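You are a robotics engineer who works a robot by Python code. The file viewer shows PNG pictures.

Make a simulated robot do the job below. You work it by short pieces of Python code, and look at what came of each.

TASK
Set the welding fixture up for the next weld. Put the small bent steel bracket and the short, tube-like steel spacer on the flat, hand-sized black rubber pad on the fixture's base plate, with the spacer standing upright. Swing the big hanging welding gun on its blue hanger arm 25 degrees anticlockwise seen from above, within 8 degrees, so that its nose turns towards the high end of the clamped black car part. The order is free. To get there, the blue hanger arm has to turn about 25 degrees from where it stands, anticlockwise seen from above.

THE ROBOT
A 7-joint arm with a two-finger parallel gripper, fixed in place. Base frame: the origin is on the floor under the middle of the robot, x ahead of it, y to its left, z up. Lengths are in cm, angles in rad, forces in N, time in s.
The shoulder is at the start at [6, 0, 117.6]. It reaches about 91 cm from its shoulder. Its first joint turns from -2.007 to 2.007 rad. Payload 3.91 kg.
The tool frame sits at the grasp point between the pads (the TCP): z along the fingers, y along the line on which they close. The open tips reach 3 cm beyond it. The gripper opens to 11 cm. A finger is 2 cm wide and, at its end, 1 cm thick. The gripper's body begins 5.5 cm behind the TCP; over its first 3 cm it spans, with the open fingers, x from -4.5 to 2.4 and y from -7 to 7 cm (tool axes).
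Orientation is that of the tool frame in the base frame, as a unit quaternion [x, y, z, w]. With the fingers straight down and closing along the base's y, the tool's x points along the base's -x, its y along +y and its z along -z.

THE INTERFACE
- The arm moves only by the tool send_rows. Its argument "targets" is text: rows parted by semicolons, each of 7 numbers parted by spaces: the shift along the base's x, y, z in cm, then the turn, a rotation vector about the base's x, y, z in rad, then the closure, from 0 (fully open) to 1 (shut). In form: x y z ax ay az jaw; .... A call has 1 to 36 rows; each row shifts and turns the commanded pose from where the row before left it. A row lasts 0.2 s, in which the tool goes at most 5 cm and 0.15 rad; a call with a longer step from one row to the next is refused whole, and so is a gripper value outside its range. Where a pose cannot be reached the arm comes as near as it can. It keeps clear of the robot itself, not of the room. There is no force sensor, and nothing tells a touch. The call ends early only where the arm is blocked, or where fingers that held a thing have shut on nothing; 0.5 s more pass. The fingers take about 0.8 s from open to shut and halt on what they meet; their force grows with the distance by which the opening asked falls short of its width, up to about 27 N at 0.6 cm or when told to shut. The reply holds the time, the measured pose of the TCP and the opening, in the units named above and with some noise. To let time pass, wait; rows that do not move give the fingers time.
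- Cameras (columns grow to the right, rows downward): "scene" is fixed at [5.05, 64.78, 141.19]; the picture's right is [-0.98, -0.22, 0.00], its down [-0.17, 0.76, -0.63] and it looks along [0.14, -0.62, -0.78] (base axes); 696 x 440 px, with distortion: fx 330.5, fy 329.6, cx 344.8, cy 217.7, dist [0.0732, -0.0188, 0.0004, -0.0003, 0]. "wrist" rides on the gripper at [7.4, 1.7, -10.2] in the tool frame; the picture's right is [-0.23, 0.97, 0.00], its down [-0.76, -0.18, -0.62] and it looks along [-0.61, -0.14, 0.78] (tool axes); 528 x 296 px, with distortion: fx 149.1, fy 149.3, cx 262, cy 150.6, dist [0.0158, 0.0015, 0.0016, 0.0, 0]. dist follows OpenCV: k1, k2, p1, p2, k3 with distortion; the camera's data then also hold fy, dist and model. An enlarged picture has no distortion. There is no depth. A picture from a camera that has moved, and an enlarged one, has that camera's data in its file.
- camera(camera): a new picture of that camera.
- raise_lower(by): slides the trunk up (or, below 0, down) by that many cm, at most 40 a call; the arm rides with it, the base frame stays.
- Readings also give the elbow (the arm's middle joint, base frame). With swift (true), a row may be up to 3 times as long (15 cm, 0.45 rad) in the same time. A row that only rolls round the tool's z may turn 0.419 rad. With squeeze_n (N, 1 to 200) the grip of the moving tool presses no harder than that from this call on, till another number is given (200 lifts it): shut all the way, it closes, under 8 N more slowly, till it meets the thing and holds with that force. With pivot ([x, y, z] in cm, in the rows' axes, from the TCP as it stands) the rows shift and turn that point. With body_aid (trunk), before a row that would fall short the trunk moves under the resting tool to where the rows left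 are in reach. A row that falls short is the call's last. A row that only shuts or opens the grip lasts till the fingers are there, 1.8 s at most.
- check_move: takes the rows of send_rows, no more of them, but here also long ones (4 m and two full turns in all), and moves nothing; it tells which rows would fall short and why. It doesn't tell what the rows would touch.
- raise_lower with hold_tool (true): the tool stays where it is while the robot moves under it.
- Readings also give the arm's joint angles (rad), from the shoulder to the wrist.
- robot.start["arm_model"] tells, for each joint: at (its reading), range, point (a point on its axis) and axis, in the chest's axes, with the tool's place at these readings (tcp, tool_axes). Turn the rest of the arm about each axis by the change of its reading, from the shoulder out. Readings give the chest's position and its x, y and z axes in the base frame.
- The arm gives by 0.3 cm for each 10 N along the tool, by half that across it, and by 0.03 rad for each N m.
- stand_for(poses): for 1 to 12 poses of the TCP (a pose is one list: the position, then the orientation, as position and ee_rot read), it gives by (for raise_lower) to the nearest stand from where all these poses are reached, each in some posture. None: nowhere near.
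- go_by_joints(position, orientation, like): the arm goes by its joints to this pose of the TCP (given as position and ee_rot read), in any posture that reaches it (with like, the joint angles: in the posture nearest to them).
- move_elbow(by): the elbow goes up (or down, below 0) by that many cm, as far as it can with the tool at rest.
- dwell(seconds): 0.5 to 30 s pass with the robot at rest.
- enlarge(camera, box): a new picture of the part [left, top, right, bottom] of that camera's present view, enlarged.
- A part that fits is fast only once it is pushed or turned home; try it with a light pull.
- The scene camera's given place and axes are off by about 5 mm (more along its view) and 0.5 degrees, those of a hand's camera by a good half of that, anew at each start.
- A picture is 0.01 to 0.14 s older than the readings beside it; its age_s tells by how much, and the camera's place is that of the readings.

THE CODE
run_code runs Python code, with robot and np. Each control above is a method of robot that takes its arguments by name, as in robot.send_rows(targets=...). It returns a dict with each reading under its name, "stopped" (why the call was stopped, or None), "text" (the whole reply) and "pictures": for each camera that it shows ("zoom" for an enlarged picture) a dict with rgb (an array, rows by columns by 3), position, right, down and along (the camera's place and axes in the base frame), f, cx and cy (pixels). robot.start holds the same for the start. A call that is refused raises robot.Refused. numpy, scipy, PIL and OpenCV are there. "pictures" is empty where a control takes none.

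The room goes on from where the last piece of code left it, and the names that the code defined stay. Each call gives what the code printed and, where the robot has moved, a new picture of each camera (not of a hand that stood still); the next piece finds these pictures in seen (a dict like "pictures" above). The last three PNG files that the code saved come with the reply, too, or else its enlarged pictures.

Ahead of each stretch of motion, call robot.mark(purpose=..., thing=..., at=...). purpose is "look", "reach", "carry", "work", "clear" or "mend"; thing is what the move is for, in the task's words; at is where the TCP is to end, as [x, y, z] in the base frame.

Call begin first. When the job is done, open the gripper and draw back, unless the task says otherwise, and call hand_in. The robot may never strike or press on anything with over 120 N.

Request:
begin()

```text
The code runs in /workdir/runs/start0.
clock: 0.0
position: [23.93, 40.64, 116.41]
ee_rot: [0.0, 1.0, 0.001, 0.0]
opening: 11.0
joint angles: [-0.915, 0.374, 0.312, 1.857, -0.14, 0.932, 1.29]
elbow: [15.68, 14.51, 152.54]
trunk travel left (down, up): [-76.1, 22.9]
chest position: [-0.01, -0.09, 117.57]
chest axes: [[1.0, 0.0002, -0.0001], [-0.0002, 1.0, -0.0001], [0.0001, 0.0001, 1.0]]
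at 0 s; pictures: scene, wrist
```

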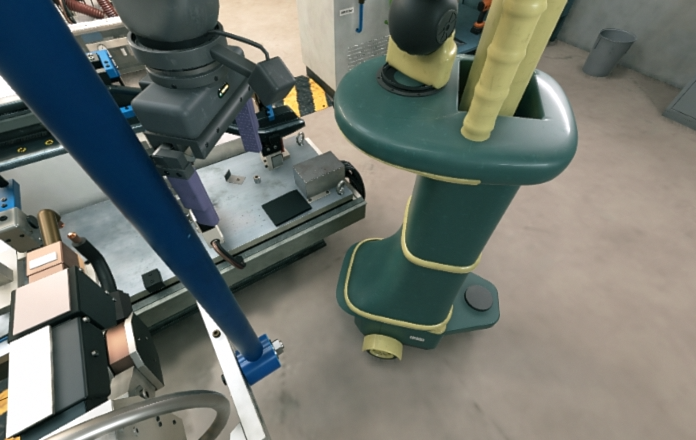

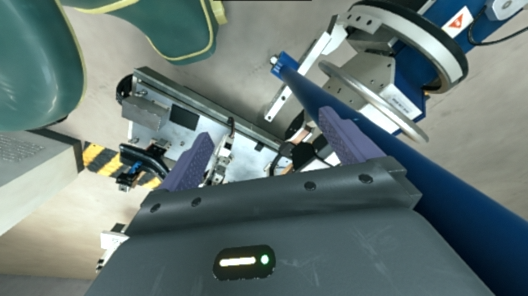

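```python
from PIL import Image
print(robot.start.keys())
print(robot.start['text'])
print(robot.start['arm_model'])
for k,v in robot.start['pictures'].items():
    print(k,{a:b for a,b in v.items() if a!='rgb'})
    Image.fromarray(v['rgb']).resize((v['rgb'].shape[1]*2,v['rgb'].shape[0]*2),Image.LANCZOS).save(f'start_{k}.png')
z=robot.enlarge(camera='scene',box=[190,110,380,250])
print({a:b for a,b in z['pictures']['zoom'].items() if a!='rgb'}, z['pictures']['zoom']['rgb'].shape)
Image.fromarray(z['pictures']['zoom']['rgb']).save('z1.png')
```

```text
dict_keys(['stopped', 'text', 'clock', 'position', 'ee_rot', 'opening', 'joint angles', 'elbow', 'trunk travel left (down, up)', 'chest position', 'chest axes', 'pictures', 'arm_model'])
clock: 0.0
position: [23.93, 40.64, 116.41]
ee_rot: [0.0, 1.0, 0.001, 0.0]
opening: 11.0
joint angles: [-0.915, 0.374, 0.312, 1.857, -0.14, 0.932, 1.29]
elbow: [15.68, 14.51, 152.54]
trunk travel left (down, up): [-76.1, 22.9]
chest position: [-0.01, -0.09, 117.57]
chest axes: [[1.0, 0.0002, -0.0001], [-0.0002, 1.0, -0.0001], [0.0001, 0.0001, 1.0]]
{'at': [-0.91455, 0.3742, 0.31224, 1.85651, -0.13945, 0.93218, 1.28927], 'range': [[-1.95477, 1.95477], [-0.31416, 2.70526], [-2.56563, 2.56563], [0.03491, 2.56563], [-2.86234, 2.86234], [-2.00713, 2.00713], [-3.00197, 3.00197]], 'point': [[5.99, -0.01, -9.98], [5.99, -0.01, 0.02], [8.58, 3.36, 10.87], [15.76, 14.57, 34.88], [19.09, 24.24, 31.93], [23.8, 40.59, 19.3], [23.8, 40.59, 12.3]], 'axis': [[0.0001, 0.0001, -1.0], [-0.7923, 0.6102, 0.0], [0.2229, 0.2895, 0.9309], [-0.9284, 0.3542, 0.1122], [0.2223, 0.7717, -0.5959], [-0.9608, 0.2773, 0.0006], [-0.0005, 0.0003, -1.0]], 'slides': [False, False, False, False, False, False, False], 'tcp': [23.79, 40.59, -1.2], 'tool_axes': [[-1.0, -0.0006,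 0.0005], [-0.0006, 1.0, 0.0003], [-0.0005, 0.0003, -1.0]]}
scene {'position': array([  5.05,  64.78, 141.19]), 'right': array([-0.9766, -0.2152,  0.    ]), 'down': array([-0.1669,  0.7574, -0.6313]), 'along': array([ 0.1359, -0.6165, -0.7755]), 'f': 330.5, 'cx': 344.8, 'cy': 217.7, 'fy': 329.6, 'dist': array([ 0.0732, -0.0188,  0.0004, -0.0003,  0.    ]), 'model': 'radial', 'age_s': 0.118}
wrist {'position': array([ 16.26,  42.36, 126.5 ]), 'right': array([2.267e-01, 9.740e-01, 9.000e-04]), 'down': array([ 0.7621, -0.178 ,  0.6225]), 'along': array([ 0.6064, -0.1404, -0.7826]), 'f': 149.1, 'cx': 262.0, 'cy': 150.6, 'fy': 149.3, 'dist': array([0.0158, 0.0015, 0.0016, 0.    , 0.    ]), 'model': 'radial', 'age_s': 0.108}
{'position': array([  5.05,  64.78, 141.19]), 'right': array([-0.9766, -0.2152,  0.    ]), 'down': array([-0.1669,  0.7574, -0.6313]), 'along': array([ 0.1359, -0.6165, -0.7755]), 'f': 1043.7, 'cx': 533.1, 'cy': 338.2, 'age_s': 0.118} (441, 696, 3)
at 0 s; pictures: start_scene.png, start_wrist.png, z1.png
```

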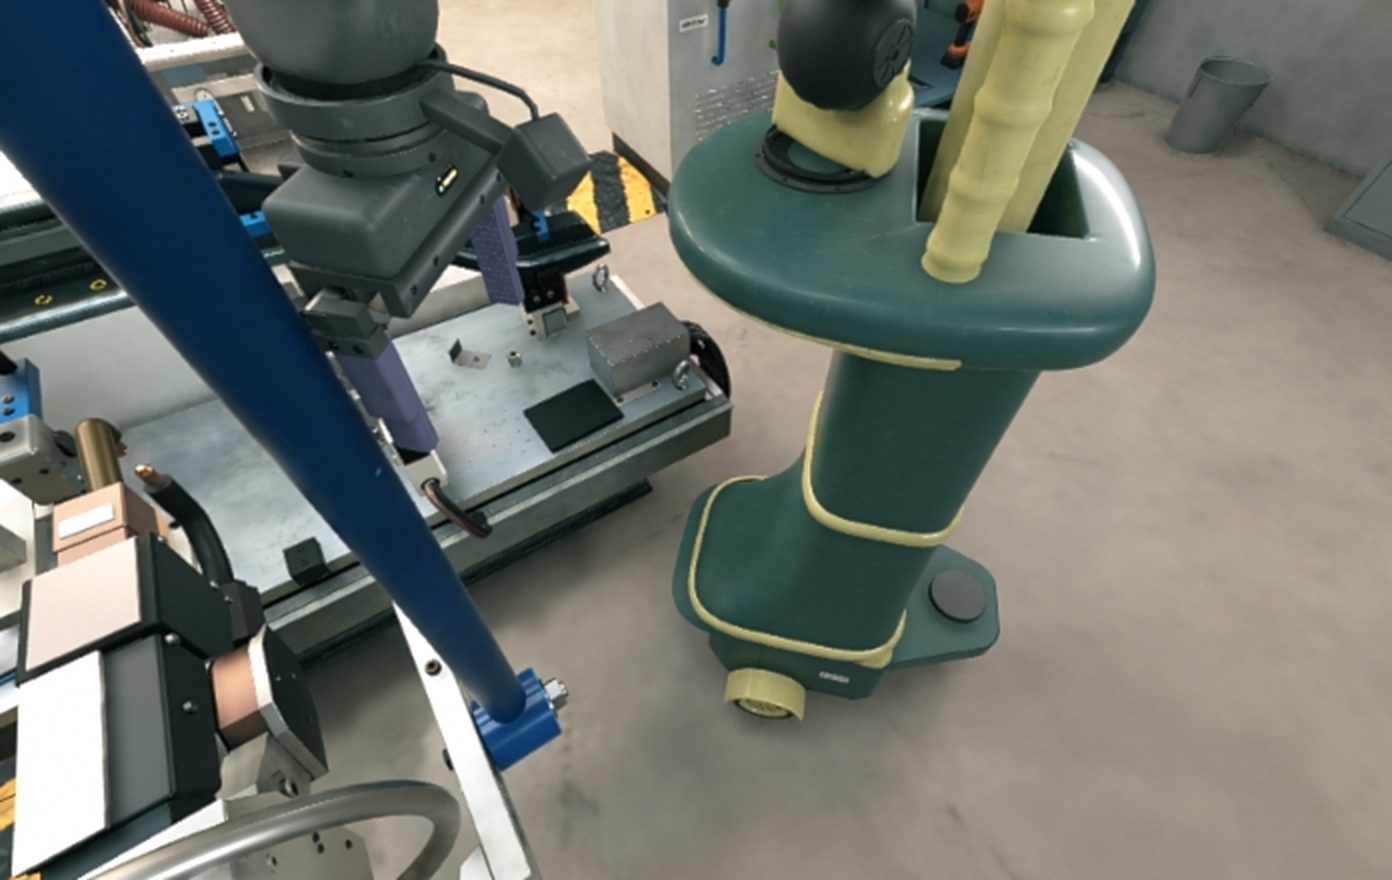

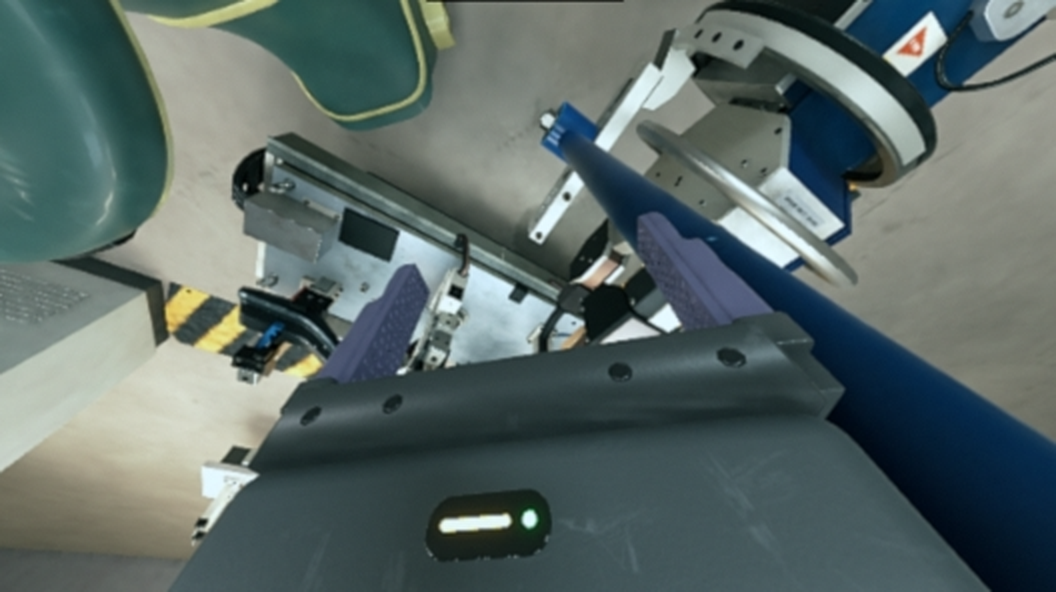

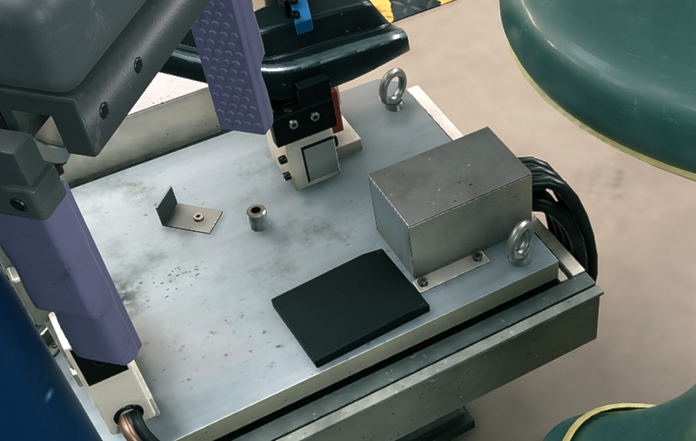

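```python
import cv2
def zoom(cam,box,name=None,scale=1):
    z=robot.enlarge(camera=cam,box=box)['pictures']['zoom']
    if name:
        im=Image.fromarray(z['rgb'])
        if scale!=1: im=im.resize((int(im.width*scale),int(im.height*scale)),Image.LANCZOS)
        im.save(name+'.png')
    return z
def ray(c,u,v):
    if 'dist' in c and c.get('dist') is not None:
        K=np.array([[c['f'],0,c['cx']],[0,c.get('fy',c['f']),c['cy']],[0,0,1.]])
        x,y=cv2.undistortPoints(np.array([[[u,v]]],float),K,np.array(c['dist'],float))[0,0]
    else:
        x=(u-c['cx'])/c['f']; y=(v-c['cy'])/c.get('fy',c['f'])
    d=np.array(c['along'])+x*np.array(c['right'])+y*np.array(c['down'])
    return np.array(c['position'],float),d/np.linalg.norm(d)
def proj(c,P):
    d=np.array(P,float)-c['position']
    x,y,z=d@c['right'],d@c['down'],d@c['along']
    x/=z;y/=z
    if 'dist' in c and c.get('dist') is not None:
        k1,k2,p1,p2,k3=c['dist'];r=x*x+y*y;s=1+k1*r+k2*r*r+k3*r**3
        x,y=x*s+2*p1*x*y+p2*(r+2*x*x),y*s+p1*(r+2*y*y)+2*p2*x*y
    return np.array([c['cx']+c['f']*x,c['cy']+c.get('fy',c['f'])*y])
def tri(*rays):
    A=np.zeros((3,3));b=np.zeros(3)
    for o,d in rays:
        M=np.eye(3)-np.outer(d,d);A+=M;b+=M@o
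    P=np.linalg.solve(A,b)
    return P,[round(float(np.linalg.norm(np.cross(P-o,d))),2) for o,d in rays]
def onz(r,z):
    o,d=r;return o+d*(z-o[2])/d[2]
np.set_printoptions(precision=2,suppress=True)
S0=robot.start['pictures']['scene'];W0=robot.start['pictures']['wrist']
zs1=z['pictures']['zoom']
zw1=zoom('wrist',[110,60,270,190],'zw1',2)
zw2=zoom('wrist',[240,0,480,180],'zw2',2)
zs2=zoom('scene',[150,280,350,440],'zs2',1.5)
for q in (zw1,zw2,zs2): print(q['rgb'].shape,q['f'],q['cx'],q['cy'])
```

```text
(296, 528, 3) 341.2 425.8 206.3
(296, 528, 3) 248.6 107.3 247.2
(441, 696, 3) 935.0 609.4 -172.5
at 0 s; pictures: zw1.png, zw2.png, zs2.png
```

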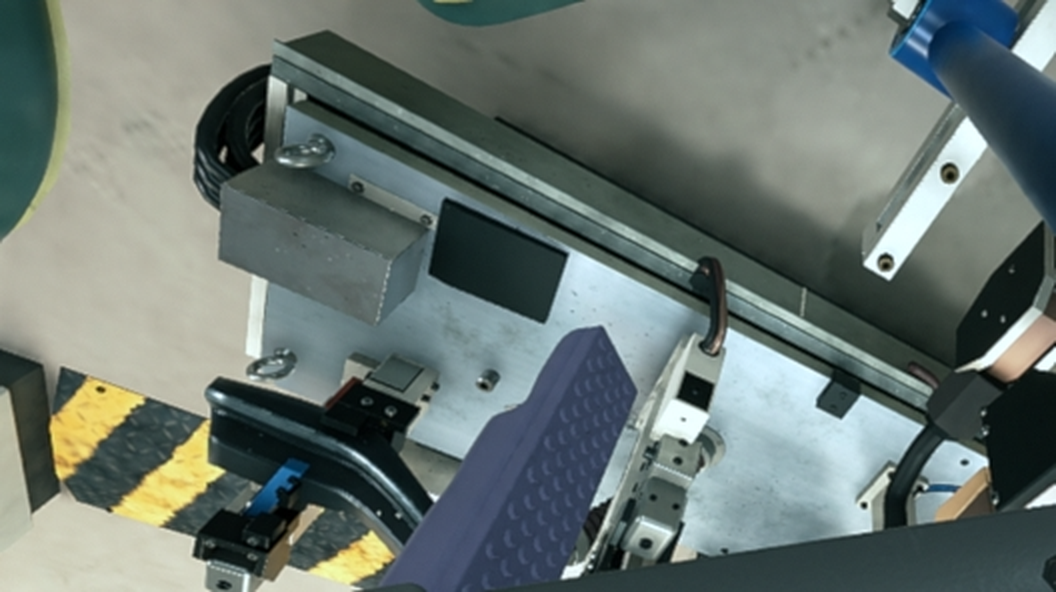

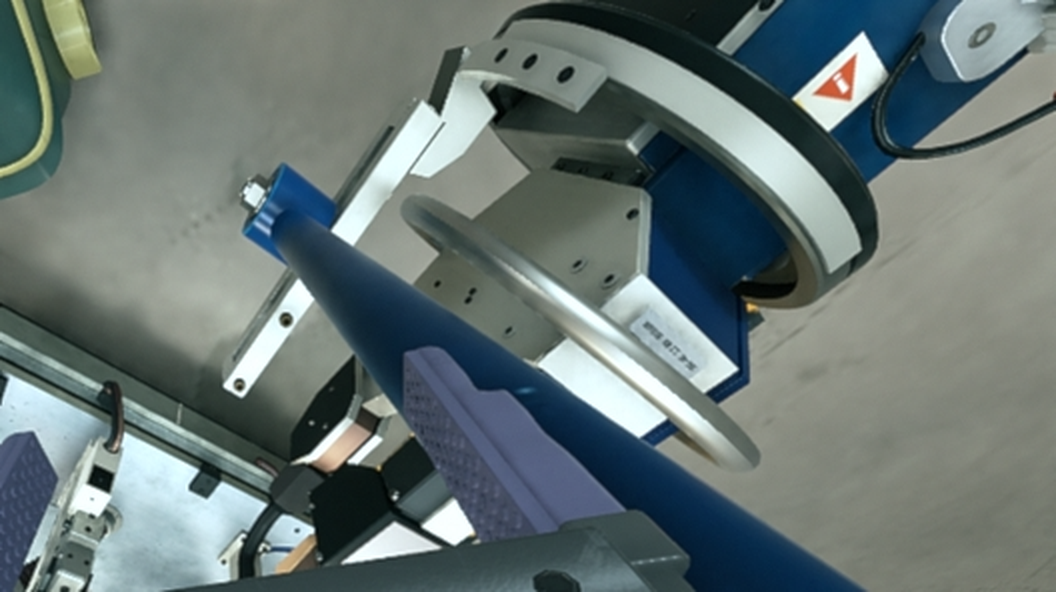

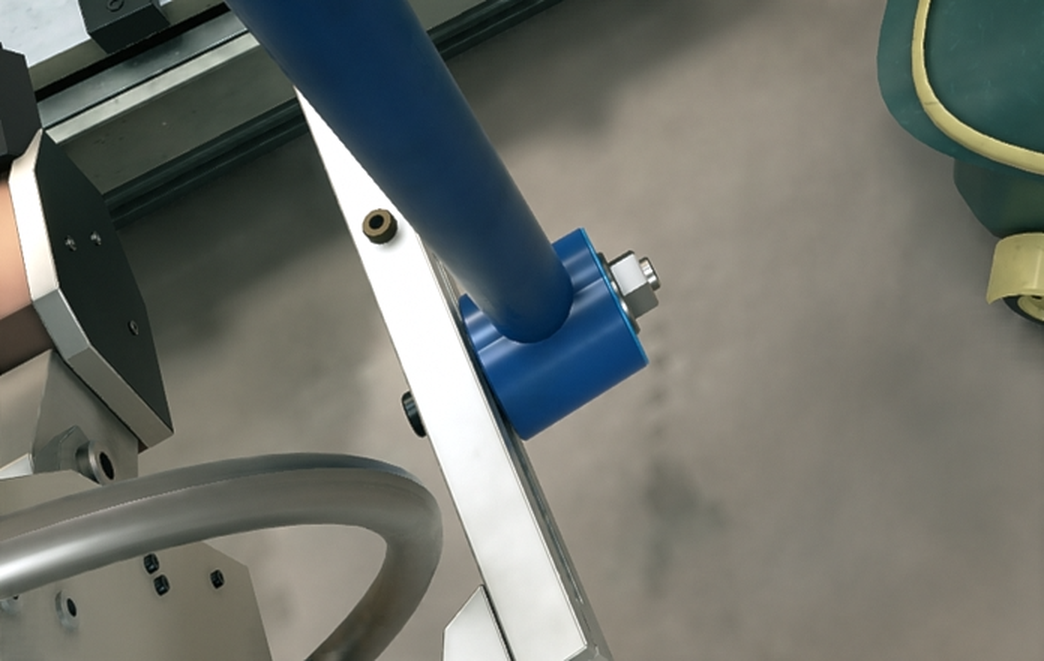

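```python
def R(c,u,v,s=1): return ray(c,(u+0.5)/s-0.5,(v+0.5)/s-0.5)
for n,a,b in [('padA',(381,249),(429,272)),('padB',(429,305),(444,198)),('padC',(317,361),(568,252)),('padD',(272,299),(545,322)),('spacer',(257,209),(484,384)),('bolt1',(422,281),(427,219)),('bolt2',(477,255),(358,186)),('boxtop',(408,226),(390,262)),('boxtop2',(369,175),(376,323)),('boxtop3',(532,175),(222,186)),('boxtop4',(488,127),(219,258))]:
    print(n,tri(R(zs1,*a),R(zw1,*b,2)))
print('bar bolt',tri(R(zs2,379,220,1.5),R(zw1,950,173,2)),tri(R(zs2,379,220,1.5),R(zw2,286,320,2)))
print('hub nut',tri(R(zs2,650,272,1.5),R(zw2,245,192,2)))
a=zoom('scene',[0,0,232,220],'a',1.5)
b=zoom('scene',[0,180,260,440],'b',1.5)
c=zoom('wrist',[330,0,528,150],'c',2)
```

```text
padA (array([ 41.42, -15.71,  51.74]), [0.13, 0.13])
padB (array([ 34.16, -10.11,  49.64]), [0.24, 0.24])
padC (array([42.93,  1.89, 51.81]), [0.0, 0.0])
padD (array([50.99, -5.49, 51.82]), [0.01, 0.01])
spacer (array([ 55.28, -14.42,  56.65]), [0.06, 0.06])
bolt1 (array([ 35.89, -13.3 ,  49.95]), [0.22, 0.22])
bolt2 (array([ 30.59, -18.51,  50.14]), [0.3, 0.3])
boxtop (array([ 37.84, -16.  ,  55.99]), [0.22, 0.22])
boxtop2 (array([ 41.75, -16.41,  62.73]), [0.15, 0.15])
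boxtop3 (array([ 27.09, -33.35,  50.41]), [0.36, 0.36])
boxtop4 (array([ 32.8 , -33.6 ,  56.95]), [0.43, 0.43])
bar bolt (array([36.23, 45.7 , 72.7 ]), [0.05, 0.05]) (array([36.27, 45.66, 72.57]), [0.05, 0.05])
hub nut (array([24.05, 43.65, 66.92]), [0.21, 0.21])
at 0 s; pictures: a.png, b.png, c.png
```

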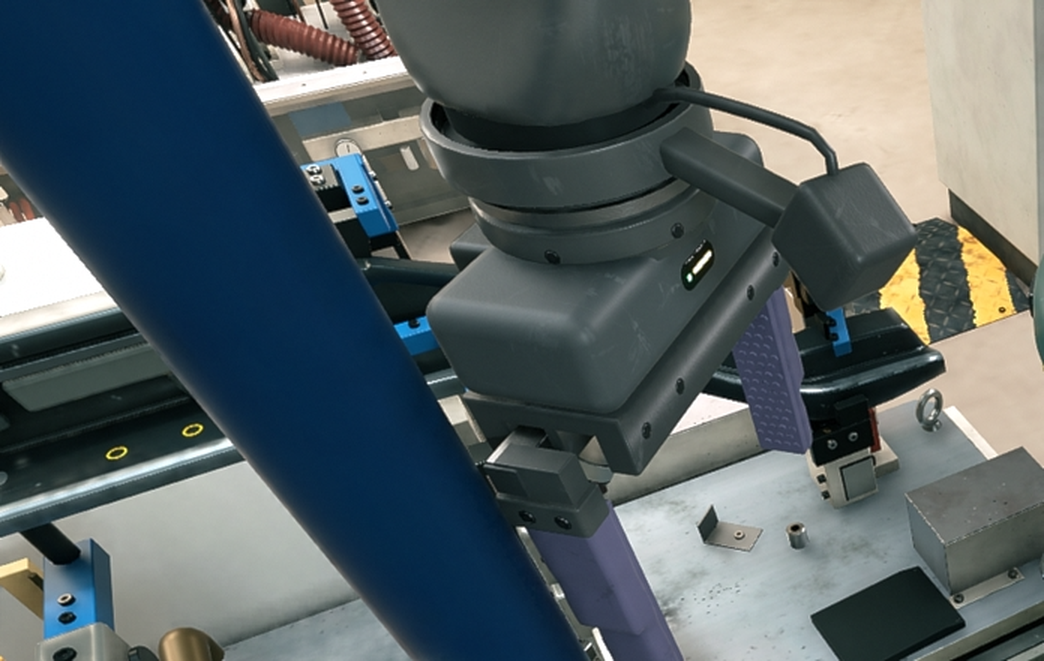

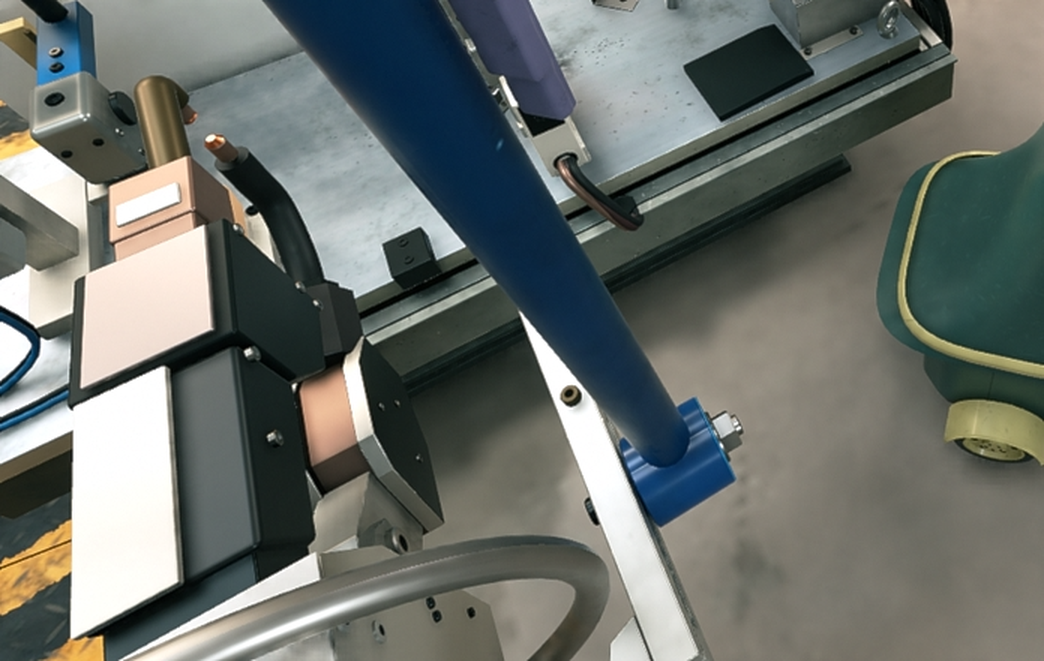

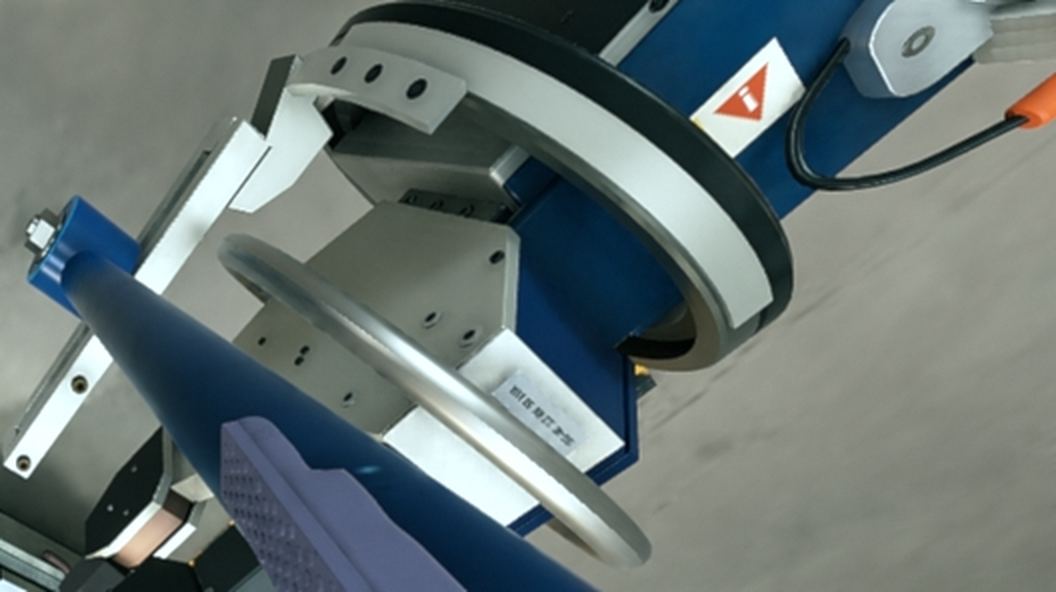

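```python
from scipy.optimize import least_squares
from scipy.spatial.transform import Rotation as Ro
za,zb,zc=a,b,c
rs=[R(za,0,170,1.5),R(za,220,437,1.5),R(za,390,655,1.5),R(za,205,3,1.5),R(za,352,255,1.5),R(za,590,655,1.5),
    R(zs2,228,3,1.5),R(zs2,400,215,1.5),R(zs2,408,3,1.5),R(zs2,545,232,1.5),
    R(zw2,290,268,2),R(zw2,385,392,2),R(zw2,340,237,2),R(zw2,700,457,2),R(zw2,860,586,2),R(W0,1050,458,2),R(W0,985,586,2)]
rs=rs[:-1]
def res(p):
    A=np.array([p[0],p[1],100.]);D=np.array([p[2],p[3],1.]);D/=np.linalg.norm(D)
    out=[]
    for o,d in rs:
        n=np.cross(D,d);n/=np.linalg.norm(n)
        out.append(abs((A-o)@n)-p[4])
    return out
s=least_squares(res,[28,48,0,0,2.],loss='soft_l1',f_scale=0.1);print(s.x,np.array(res(s.x)))
np.set_printoptions(precision=3,suppress=True)
print(s.x)
d=zoom('wrist',[380,110,528,296],'d',2)
e=zoom('scene',[0,330,290,440],'e',1.5)
f=zoom('wrist',[250,30,370,140],'f',2)
```

```text
[26.73 48.58 -0.04  0.04  2.04] [ 0.01  0.05  0.29  0.04  0.02  0.08 -0.09  0.   -0.04  0.01 -0.01 -0.11
 -0.06  0.28 -0.04 -0.32]
[26.733 48.58  -0.041  0.044  2.043]
at 0 s; pictures: d.png, e.png, f.png
```

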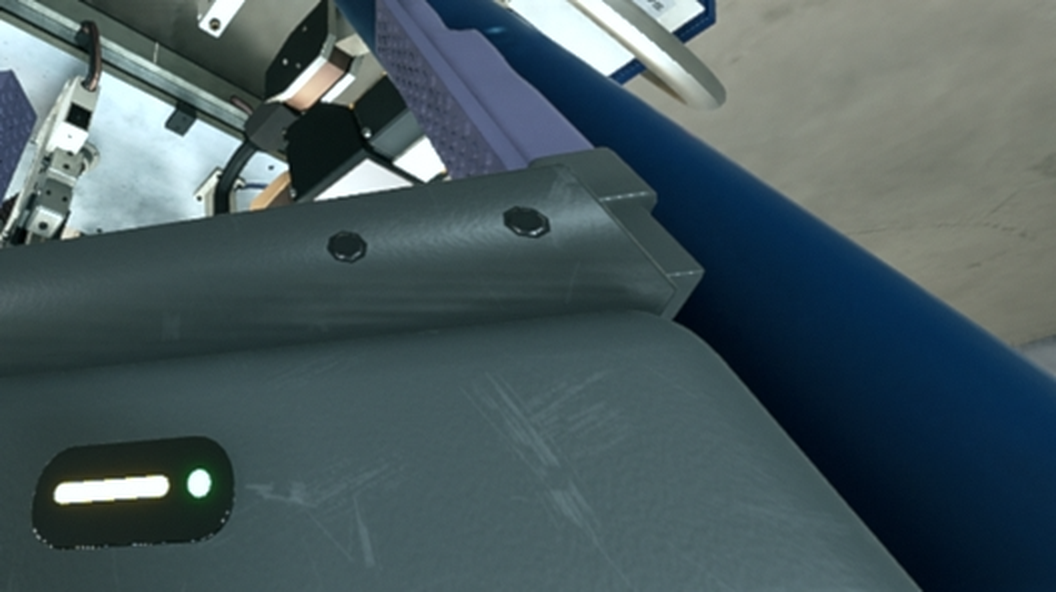

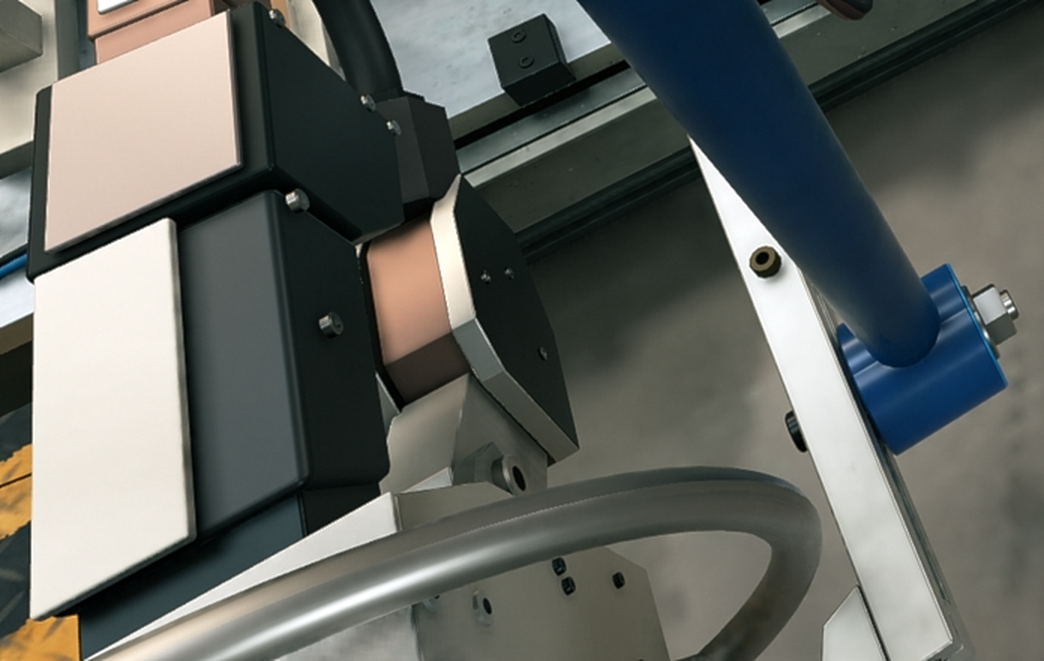

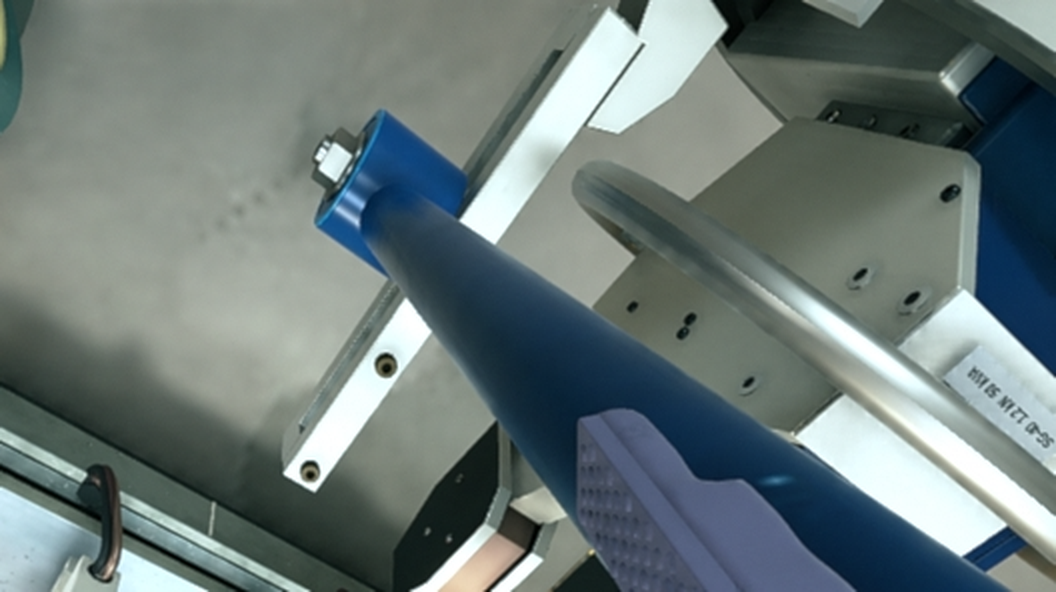

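```python
zd,ze,zf=d,e,f
pairs=[('h1',(559,566),(682,333)),('h2',(568,586),(690,318)),('h3',(618,579),(632,307)),('h4',(487,605),(748,383)),('p1',(486,276),(449,538)),('p2',(509,273),(427,531)),('p3',(543,353),(458,479)),('bolt',(765,258),(386,365)),('barrear',(953,640),(609,8)),('c1',(823,628),(620,133)),('c2',(860,587),(587,125)),('nut',(1010,303),(320,150))]
for n,p,q in pairs: print(n,tri(R(ze,*p,1.5),R(zf,*q,2)))
def blue(im):
    im=im.astype(float);return (im[...,2]>im[...,0]*1.6+12)&(im[...,2]>im[...,1]*1.15)
from scipy import ndimage as ni
for n,q in (('a',za),('f',zf),('d',zd)):
    m=blue(q['rgb']);im=q['rgb'].copy();im[m^ni.binary_erosion(m)]=[255,0,0]
    # overlay model
    for zz in range(65,150,5):
        P=np.array([s.x[0]+s.x[2]*(zz-100),s.x[1]+s.x[3]*(zz-100),zz]);u=proj(q,P)
        if (P-q['position'])@q['along']>0 and abs(u).max()<2000:
            cv2.circle(im,tuple(int(t) for t in u),2,(255,255,0),-1);cv2.putText(im,str(zz),tuple(int(t) for t in u),0,0.35,(255,255,0))
    Image.fromarray(im).resize((1056,int(1056*im.shape[0]/im.shape[1]))).save(f'm_{n}.png')
```

```text
h1 (array([35.632, 61.784, 79.634]), [0.03, 0.03])
h2 (array([35.069, 62.347, 79.18 ]), [0.04, 0.04])
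h3 (array([35.992, 61.345, 72.927]), [0.02, 0.02])
h4 (array([36.88 , 63.822, 83.076]), [0.79, 0.79])
p1 (array([53.191, 49.031, 68.48 ]), [0.1, 0.1])
p2 (array([54.631, 47.684, 64.407]), [0.11, 0.11])
p3 (array([51.377, 51.059, 62.177]), [0.06, 0.06])
bolt (array([36.298, 45.71 , 72.443]), [0.04, 0.04])
barrear (array([20.39 , 60.151, 70.81 ]), [0.11, 0.11])
c1 (array([26.519, 60.989, 70.728]), [0.04, 0.04])
c2 (array([25.581, 59.07 , 70.738]), [0.14, 0.14])
nut (array([23.711, 43.823, 67.727]), [0.1, 0.1])
at 0 s; pictures: m_a.png, m_f.png, m_d.png
```

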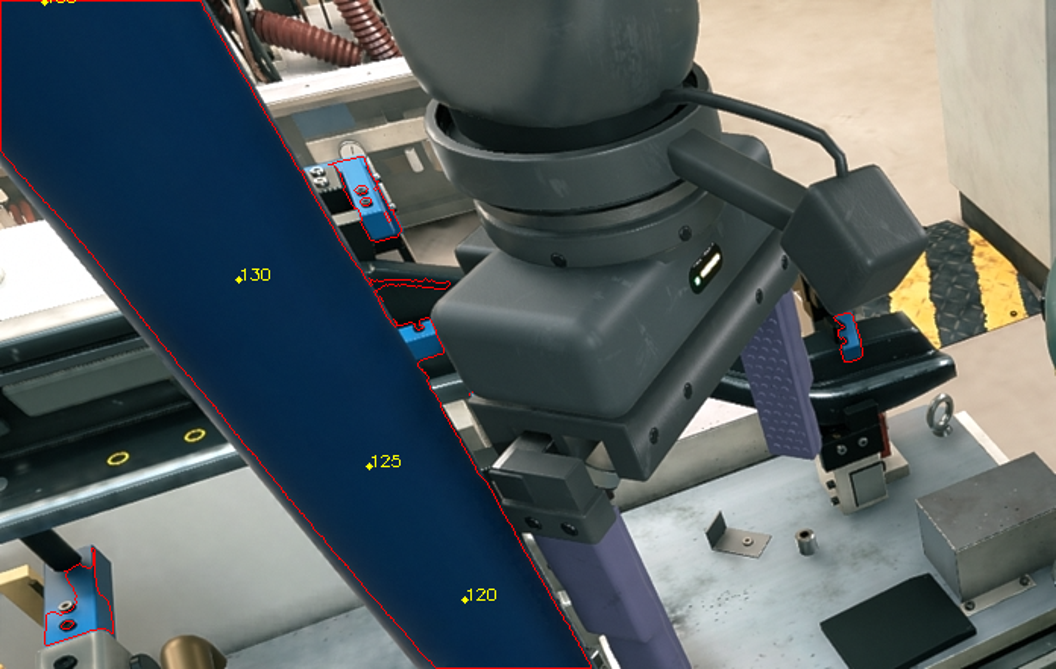

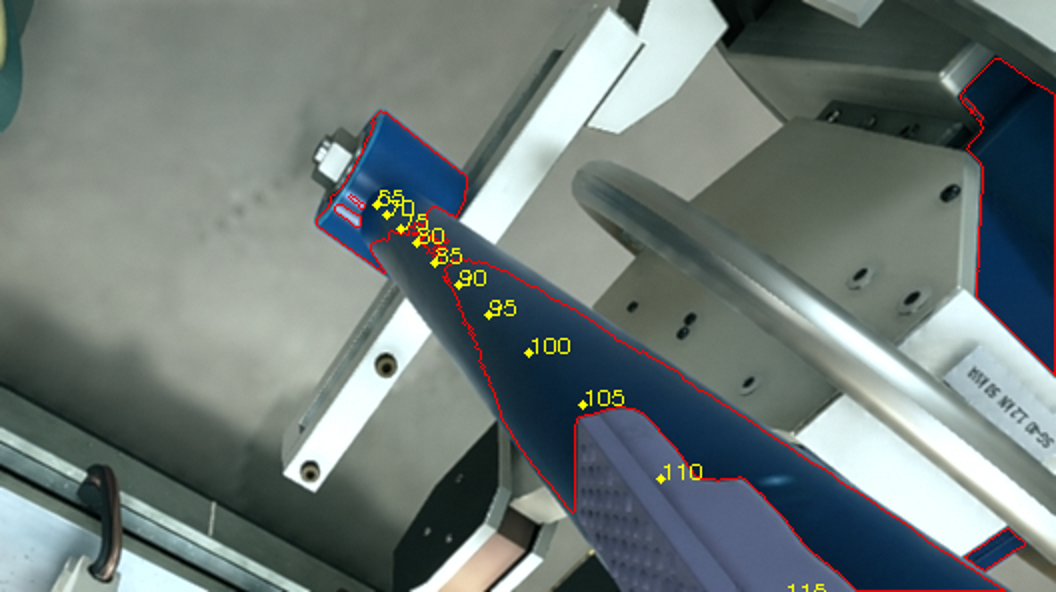

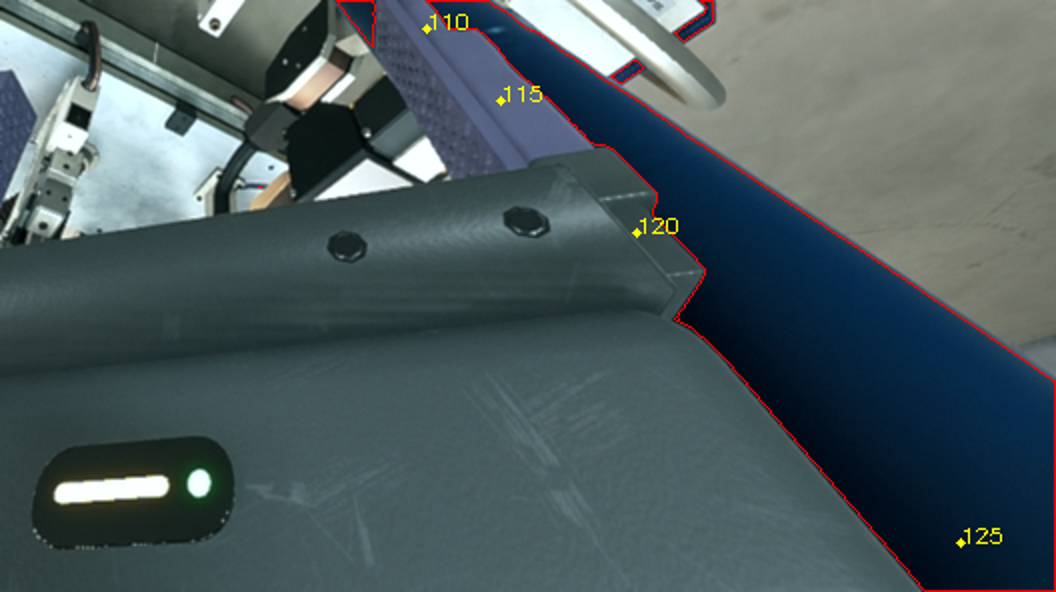

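```python
ref={}
for n,bx in dict(nose=[0,180,140,290],top=[0,260,170,370],low=[0,340,170,440],hub=[180,300,310,440],mid=[90,330,260,440]).items():
    ref[n]=zoom('scene',bx)
def tube_edges(c,p,zs,w=10):
    g=ni.gaussian_filter(c['rgb'].astype(float),(0.7,0.7,0));H,W=g.shape[:2];out=[]
    D=np.array([p[2],p[3],1.]);D/=np.linalg.norm(D)
    for zz in zs:
        P=np.array([p[0]+p[2]*(zz-100),p[1]+p[3]*(zz-100),zz]);v=P-c['position'];vp=v-D*(v@D);L=np.linalg.norm(vp);vp/=L;n=np.cross(D,vp)
        sa=p[4]/L
        for sg in(-1,1):
            E=P+p[4]*(sg*n*np.sqrt(1-sa*sa)-vp*sa)
            if (E-c['position'])@c['along']<=0: continue
            u=proj(c,E);t=proj(c,E+D*0.1)-u;t/=np.linalg.norm(t);nn=np.array([-t[1],t[0]])
            if nn@(u-proj(c,P))<0: nn=-nn
            ss=np.arange(-w,w,0.25);pts=u+ss[:,None]*nn
            if pts.min()<1 or pts[:,0].max()>W-2 or pts[:,1].max()>H-2: continue
            pr=np.stack([ni.map_coordinates(g[...,k],[pts[:,1],pts[:,0]],order=1) for k in range(3)],1)
            gr=np.linalg.norm(np.gradient(ni.gaussian_filter1d(pr,2,axis=0),axis=0),axis=1)
            k=gr.argmax();out.append((zz,sg,pts[k],ss[k],gr[k]))
    return out
p0=s.x
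E=[]
for n,q,w in (('a',za,14),('b',zb,8),('s2',zs2,8),('f',zf,7),('d',zd,12),('w2',zw2,7)):
    ee=tube_edges(q,p0,np.arange(74,137,2.5),w)
    print(n,[(float(z_),sg,float(o)) for z_,sg,pt,o,gg in ee])
    E+=[(n,q)+t for t in ee]
```

```text
a [(116.5, -1, -0.25), (119.0, -1, 0.25), (121.5, -1, 13.0), (121.5, 1, -1.75), (124.0, -1, -0.25), (124.0, 1, -1.5), (126.5, -1, 0.5), (126.5, 1, 10.75), (129.0, -1, 1.0), (129.0, 1, -5.25), (131.5, -1, 0.5), (131.5, 1, -2.25), (134.0, -1, 3.0)]
b [(74.0, -1, 0.25), (74.0, 1, -1.25), (76.5, -1, -1.0), (76.5, 1, 0.25), (79.0, -1, -0.75), (79.0, 1, 7.25), (81.5, -1, -0.75), (81.5, 1, 5.5), (84.0, -1, -0.75), (84.0, 1, 2.75), (86.5, -1, -0.75), (86.5, 1, -0.25), (89.0, -1, -1.5), (89.0, 1, 2.75), (91.5, -1, -1.5), (91.5, 1, -0.5), (94.0, -1, -2.0), (94.0, 1, -0.75), (96.5, -1, 0.25), (96.5, 1, -0.75), (99.0, -1, 0.0), (99.0, 1, 4.75), (101.5, -1, -0.75), (101.5, 1, -2.0), (104.0, -1, -0.5), (104.0, 1, -2.0), (106.5, -1, -0.75), (106.5, 1, -2.0), (109.0, -1, -0.25), (109.0, 1, -0.75), (111.5, -1, -0.25), (111.5, 1, -1.0), (114.0, -1, -0.25), (114.0, 1, -1.0), (116.5, -1, -0.5), (116.5, 1, -1.25), (119.0, -1, 0.25), (119.0, 1, -1.5), (121.5, 1, -1.5)]
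s2 [(74.0, -1, -1.25), (74.0, 1, -1.75), (76.5, -1, -0.75), (76.5, 1, 0.0), (79.0, -1, -0.75), (79.0, 1, 2.25), (81.5, -1, -0.75), (81.5, 1, -2.75), (84.0, -1, -0.75), (84.0, 1, 3.75), (86.5, -1, -0.75), (86.5, 1, -0.75), (89.0, -1, -2.0), (89.0, 1, 4.0), (91.5, -1, -1.75), (91.5, 1, -1.0), (94.0, -1, 0.25), (94.0, 1, -1.0), (96.5, -1, 0.0), (96.5, 1, -1.0), (99.0, -1, 0.0), (99.0, 1, -1.25), (101.5, 1, -1.5), (104.0, 1, -7.0), (106.5, 1, -1.0)]
f [(74.0, -1, 5.5), (74.0, 1, -2.25), (76.5, -1, 4.0), (76.5, 1, -0.25), (79.0, -1, 2.25), (79.0, 1, -0.25), (81.5, -1, 1.75), (81.5, 1, -0.25), (84.0, -1, -0.5), (84.0, 1, 0.0), (86.5, -1, -1.0), (86.5, 1, -1.0), (89.0, -1, -0.75), (89.0, 1, -1.25), (91.5, -1, -1.0), (91.5, 1, -1.75), (94.0, -1, -1.25), (94.0, 1, -1.5), (96.5, -1, -2.5), (96.5, 1, -1.25), (99.0, -1, -2.0), (99.0, 1, -1.25), (101.5, -1, -1.25), (101.5, 1, -1.25), (104.0, -1, 6.0), (104.0, 1, -2.5), (106.5, -1, -1.0), (106.5, 1, -1.5), (109.0, -1, -1.0), (109.0, 1, -1.75), (111.5, -1, 0.0), (111.5, 1, -2.75), (114.0, 1, -1.0), (116.5, 1, -2.0)]
d [(106.5, -1, -0.75), (109.0, -1, -0.75), (111.5, -1, 0.25), (114.0, -1, -4.25), (114.0, 1, -0.75), (116.5, -1, 7.25), (116.5, 1, -1.5), (119.0, -1, -5.5), (119.0, 1, -2.25), (121.5, -1, 9.75), (121.5, 1, -2.25), (124.0, -1, 8.0)]
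w2 [(74.0, -1, 3.25), (74.0, 1, -2.0), (76.5, -1, 2.25), (76.5, 1, 0.0), (79.0, -1, 1.5), (79.0, 1, 0.0), (81.5, -1, 1.0), (81.5, 1, 0.0), (84.0, -1, -2.5), (84.0, 1, -1.25), (86.5, -1, -0.75), (86.5, 1, -0.75), (89.0, -1, -0.5), (89.0, 1, -0.75), (91.5, -1, -0.75), (91.5, 1, -1.0), (94.0, -1, -1.0), (94.0, 1, -1.25), (96.5, -1, -1.25), (96.5, 1, -1.0), (99.0, -1, -1.0), (99.0, 1, -1.0), (101.5, -1, -0.75), (101.5, 1, -1.0), (104.0, -1, 4.5), (104.0, 1, 5.25), (106.5, -1, -1.0), (106.5, 1, -1.0), (109.0, -1, -0.75), (109.0, 1, -1.25), (111.5, -1, 0.5), (111.5, 1, -1.5), (114.0, -1, -1.25), (114.0, 1, -1.0), (116.5, -1, 6.25), (116.5, 1, -1.5), (119.0, 1, -2.0)]
at 0 s; pictures: 014_zoom.png, 015_zoom.png, 016_zoom.png
```

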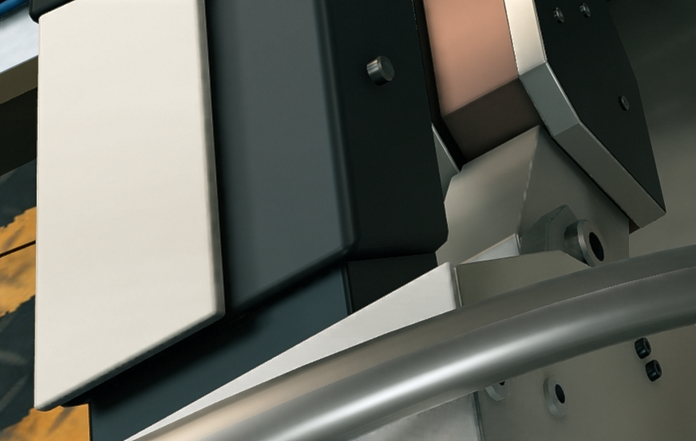

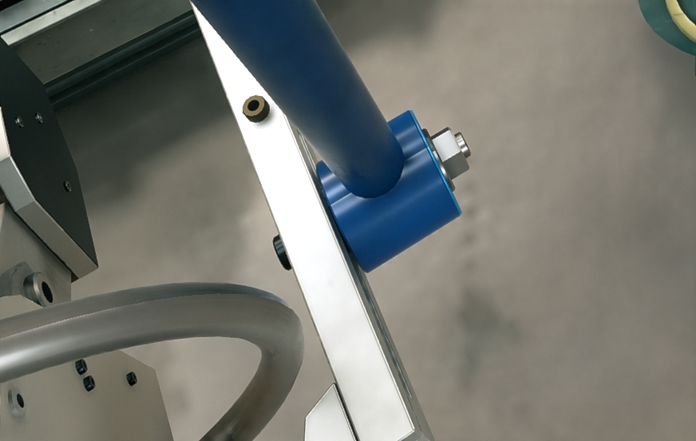

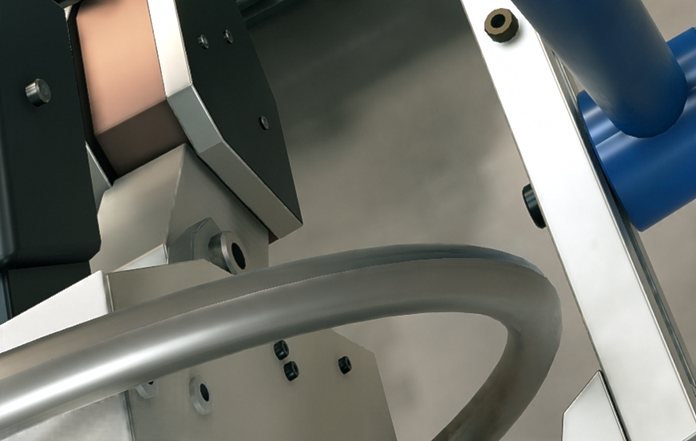

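```python
rs=[ray(q,*pt) for n,q,z_,sg,pt,o,gg in E if -3<o<1.1 and not(n in('f','d','w2') and sg==-1 and z_>110)]
s=least_squares(res,p0,loss='soft_l1',f_scale=0.03);tube0=s.x;print(tube0,np.std(res(tube0)))
def tubeP(p,z): return np.array([p[0]+p[2]*(z-100),p[1]+p[3]*(z-100),z])
rr=[R(zc,*p,2) for p in [(237,253),(320,303),(430,378),(530,462),(600,522),(630,548)]]+[R(ze,*p,1.5) for p in [(190,650),(300,607),(450,555),(600,508),(720,492),(788,522),(783,590),(720,655)]]
def ringres(p):
    C=p[:3];yaw=p[4];n=np.array([np.cos(yaw),np.sin(yaw),0.05]);n/=np.linalg.norm(n);u=np.cross(n,[0,0,1]);u/=np.linalg.norm(u);v=np.cross(n,u)
    t=np.linspace(0,2*np.pi,4000)[:,None];P=C+p[3]*(np.cos(t)*u+np.sin(t)*v)
    return [np.linalg.norm(np.cross(P-o,d),axis=1).min() for o,d in rr]
for init in ([38,67,80,17,-0.75],[40,65,75,20,-0.75]):
    q=least_squares(ringres,init,diff_step=1e-3);print(q.x,np.array(ringres(q.x)))
AM=robot.start['arm_model']
def fk(q,chest=117.57):
    Rm=np.eye(3);t=np.zeros(3);pts=[]
    for i in range(7):
        p=np.array(AM['point'][i]);a=np.array(AM['axis'][i]);pts.append(Rm@p+t)
        Ri=Ro.from_rotvec(a/np.linalg.norm(a)*(q[i]-AM['at'][i])).as_matrix()
        t=t+Rm@(p-Ri@p);Rm=Rm@Ri
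    off=np.array([0,0,chest])
    return Rm@np.array(AM['tcp'])+t+off,Rm@np.array(AM['tool_axes']).T,np.array(pts)+off
print(fk(robot.start['joint angles']))
# fingertips in scene
for sg in(-1,1):
    for x in(-1,1): print(sg,x,proj(zs1,[23.93+x,40.64+sg*5.5,113.41]),proj(zs1,[23.93+x,40.64+sg*6.5,113.41]))
# chest plate outline
for u in [(335,110),(360,148),(420,172),(480,183),(540,183),(577,145)]: print(onz(ray(S0,*u),101))
```

```text
[26.725 48.578 -0.042  0.043  1.984] 0.06009952227594513
[43.146 71.698 77.768 21.016 -0.831] [0.128 0.067 0.029 0.124 0.049 0.071 0.055 0.03  0.016 0.265 0.274 0.393
 0.088 0.194]
[43.205 71.741 77.754 21.08  -0.831] [0.129 0.067 0.025 0.123 0.05  0.067 0.066 0.04  0.014 0.266 0.28  0.386
 0.082 0.186]
(array([ 23.783,  40.579, 116.364]), array([[-1., -0., -0.],
       [-0.,  1.,  0.],
       [ 0.,  0., -1.]]), array([[  5.99 ,  -0.01 , 107.59 ],
       [  5.99 ,  -0.01 , 117.59 ],
       [  8.577,   3.359, 128.441],
       [ 15.75 ,  14.569, 152.453],
       [ 19.077,  24.238, 149.5  ],
       [ 23.783,  40.585, 136.864],
       [ 23.786,  40.583, 129.864]]))
-1 -1 [259.291 143.129] [268.47  127.492]
-1 1 [213.096 136.182] [222.877 120.743]
1 -1 [137.27  351.014] [123.822 373.924]
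1 1 [ 83.236 341.167] [ 68.944 363.728]
[ 20.456   4.505 101.   ]
[ 12.951  15.604 101.   ]
[  1.417  19.838 101.   ]
[ -8.63   20.479 101.   ]
[-18.205  18.453 101.   ]
[-25.919   6.724 101.   ]
at 0 s; pictures: none, as the robot has not moved
```

```python
Pn,er=tri(R(ze,392,494,1.5),R(zf,797,433,2));print(Pn,er)
g=np.array([36.298-20.39,45.71-60.151]);
hub=tubeP(tube0,68.)
nrm=np.array([np.cos(np.radians(45)),np.sin(np.radians(45)),0]);fw=np.array([nrm[1],-nrm[0],0])
for p in [(385,440),(505,326),(625,445),(505,527)]:
    P=onz(R(zc,*p,2),Pn[2]-0.4);print(p,P,(P-hub)@nrm,(P-hub)@fw)
print('bar',[onz(R(zf,*p,2),zz) for p,zz in [((609,8),70.8),((283,473),72.6),((315,491),72.6),((643,43),70.8)]])
P,er=tri(R(ze,175,220,1.5),R(zd,366,158,2));print('white plate',P,er)
for p in [(175,220),(195,538),(32,618),(35,282)]:
    Q=onz(R(ze,*p,1.5),P[2]-(0.7 if p[1]>400 else 0));print(p,Q,(Q-hub)@nrm,(Q-hub)@fw)
def toolR(az,tilt):
    az=np.radians(az);t=np.radians(tilt)
    z_=np.array([np.cos(az)*np.cos(t),np.sin(az)*np.cos(t),-np.sin(t)]);y_=np.array([-np.sin(az),np.cos(az),0]);return Ro.from_matrix(np.stack([np.cross(y_,z_),y_,z_],1))
print(toolR(0,90).as_quat())
rng=np.array(AM['range'])
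def ik(P,Rt,q0,chest=117.57):
    def r(q):
        p,Rm,_=fk(q,chest);return np.r_[p-P,30*Ro.from_matrix(Rm@Rt.as_matrix().T).as_rotvec(),0.3*(q-q0)]
    o=least_squares(r,np.clip(q0,rng[:,0]+1e-3,rng[:,1]-1e-3),bounds=(rng[:,0],rng[:,1]));return o.x,np.linalg.norm(o.fun[:6])
```

```text
[35.949 61.698 92.646] [0.07, 0.07]
(385, 440) [36.477 62.01  92.246] 16.4181439118336 -4.5218894160140275
(505, 326) [31.012 67.207 92.246] 16.22890498898374 -12.061983743495
(625, 445) [40.146 76.321 92.246] 29.132231683251195 -12.047708591297837
(505, 527) [44.892 70.893 92.246] 28.650275290737582 -4.853136025460138
bar [array([20.497, 60.199, 70.8  ]), array([42.273, 37.331, 72.6  ]), array([44.215, 39.311, 72.6  ]), array([22.482, 62.064, 70.8  ])]
white plate [57.063 53.472 85.085] [0.41, 0.41]
(175, 220) [57.63  53.392 85.085] 25.281906521494047 16.52859799162311
(195, 538) [47.941 64.252 84.385] 26.109657615415113 1.9989069937502288
(32, 618) [52.068 67.936 84.385] 31.63328534079599 2.312191061034088
(35, 282) [61.592 57.148 85.085] 30.73920566117512 16.674267021489396
[0. 1. 0. 0.]
at 0 s; pictures: none, as the robot has not moved
```

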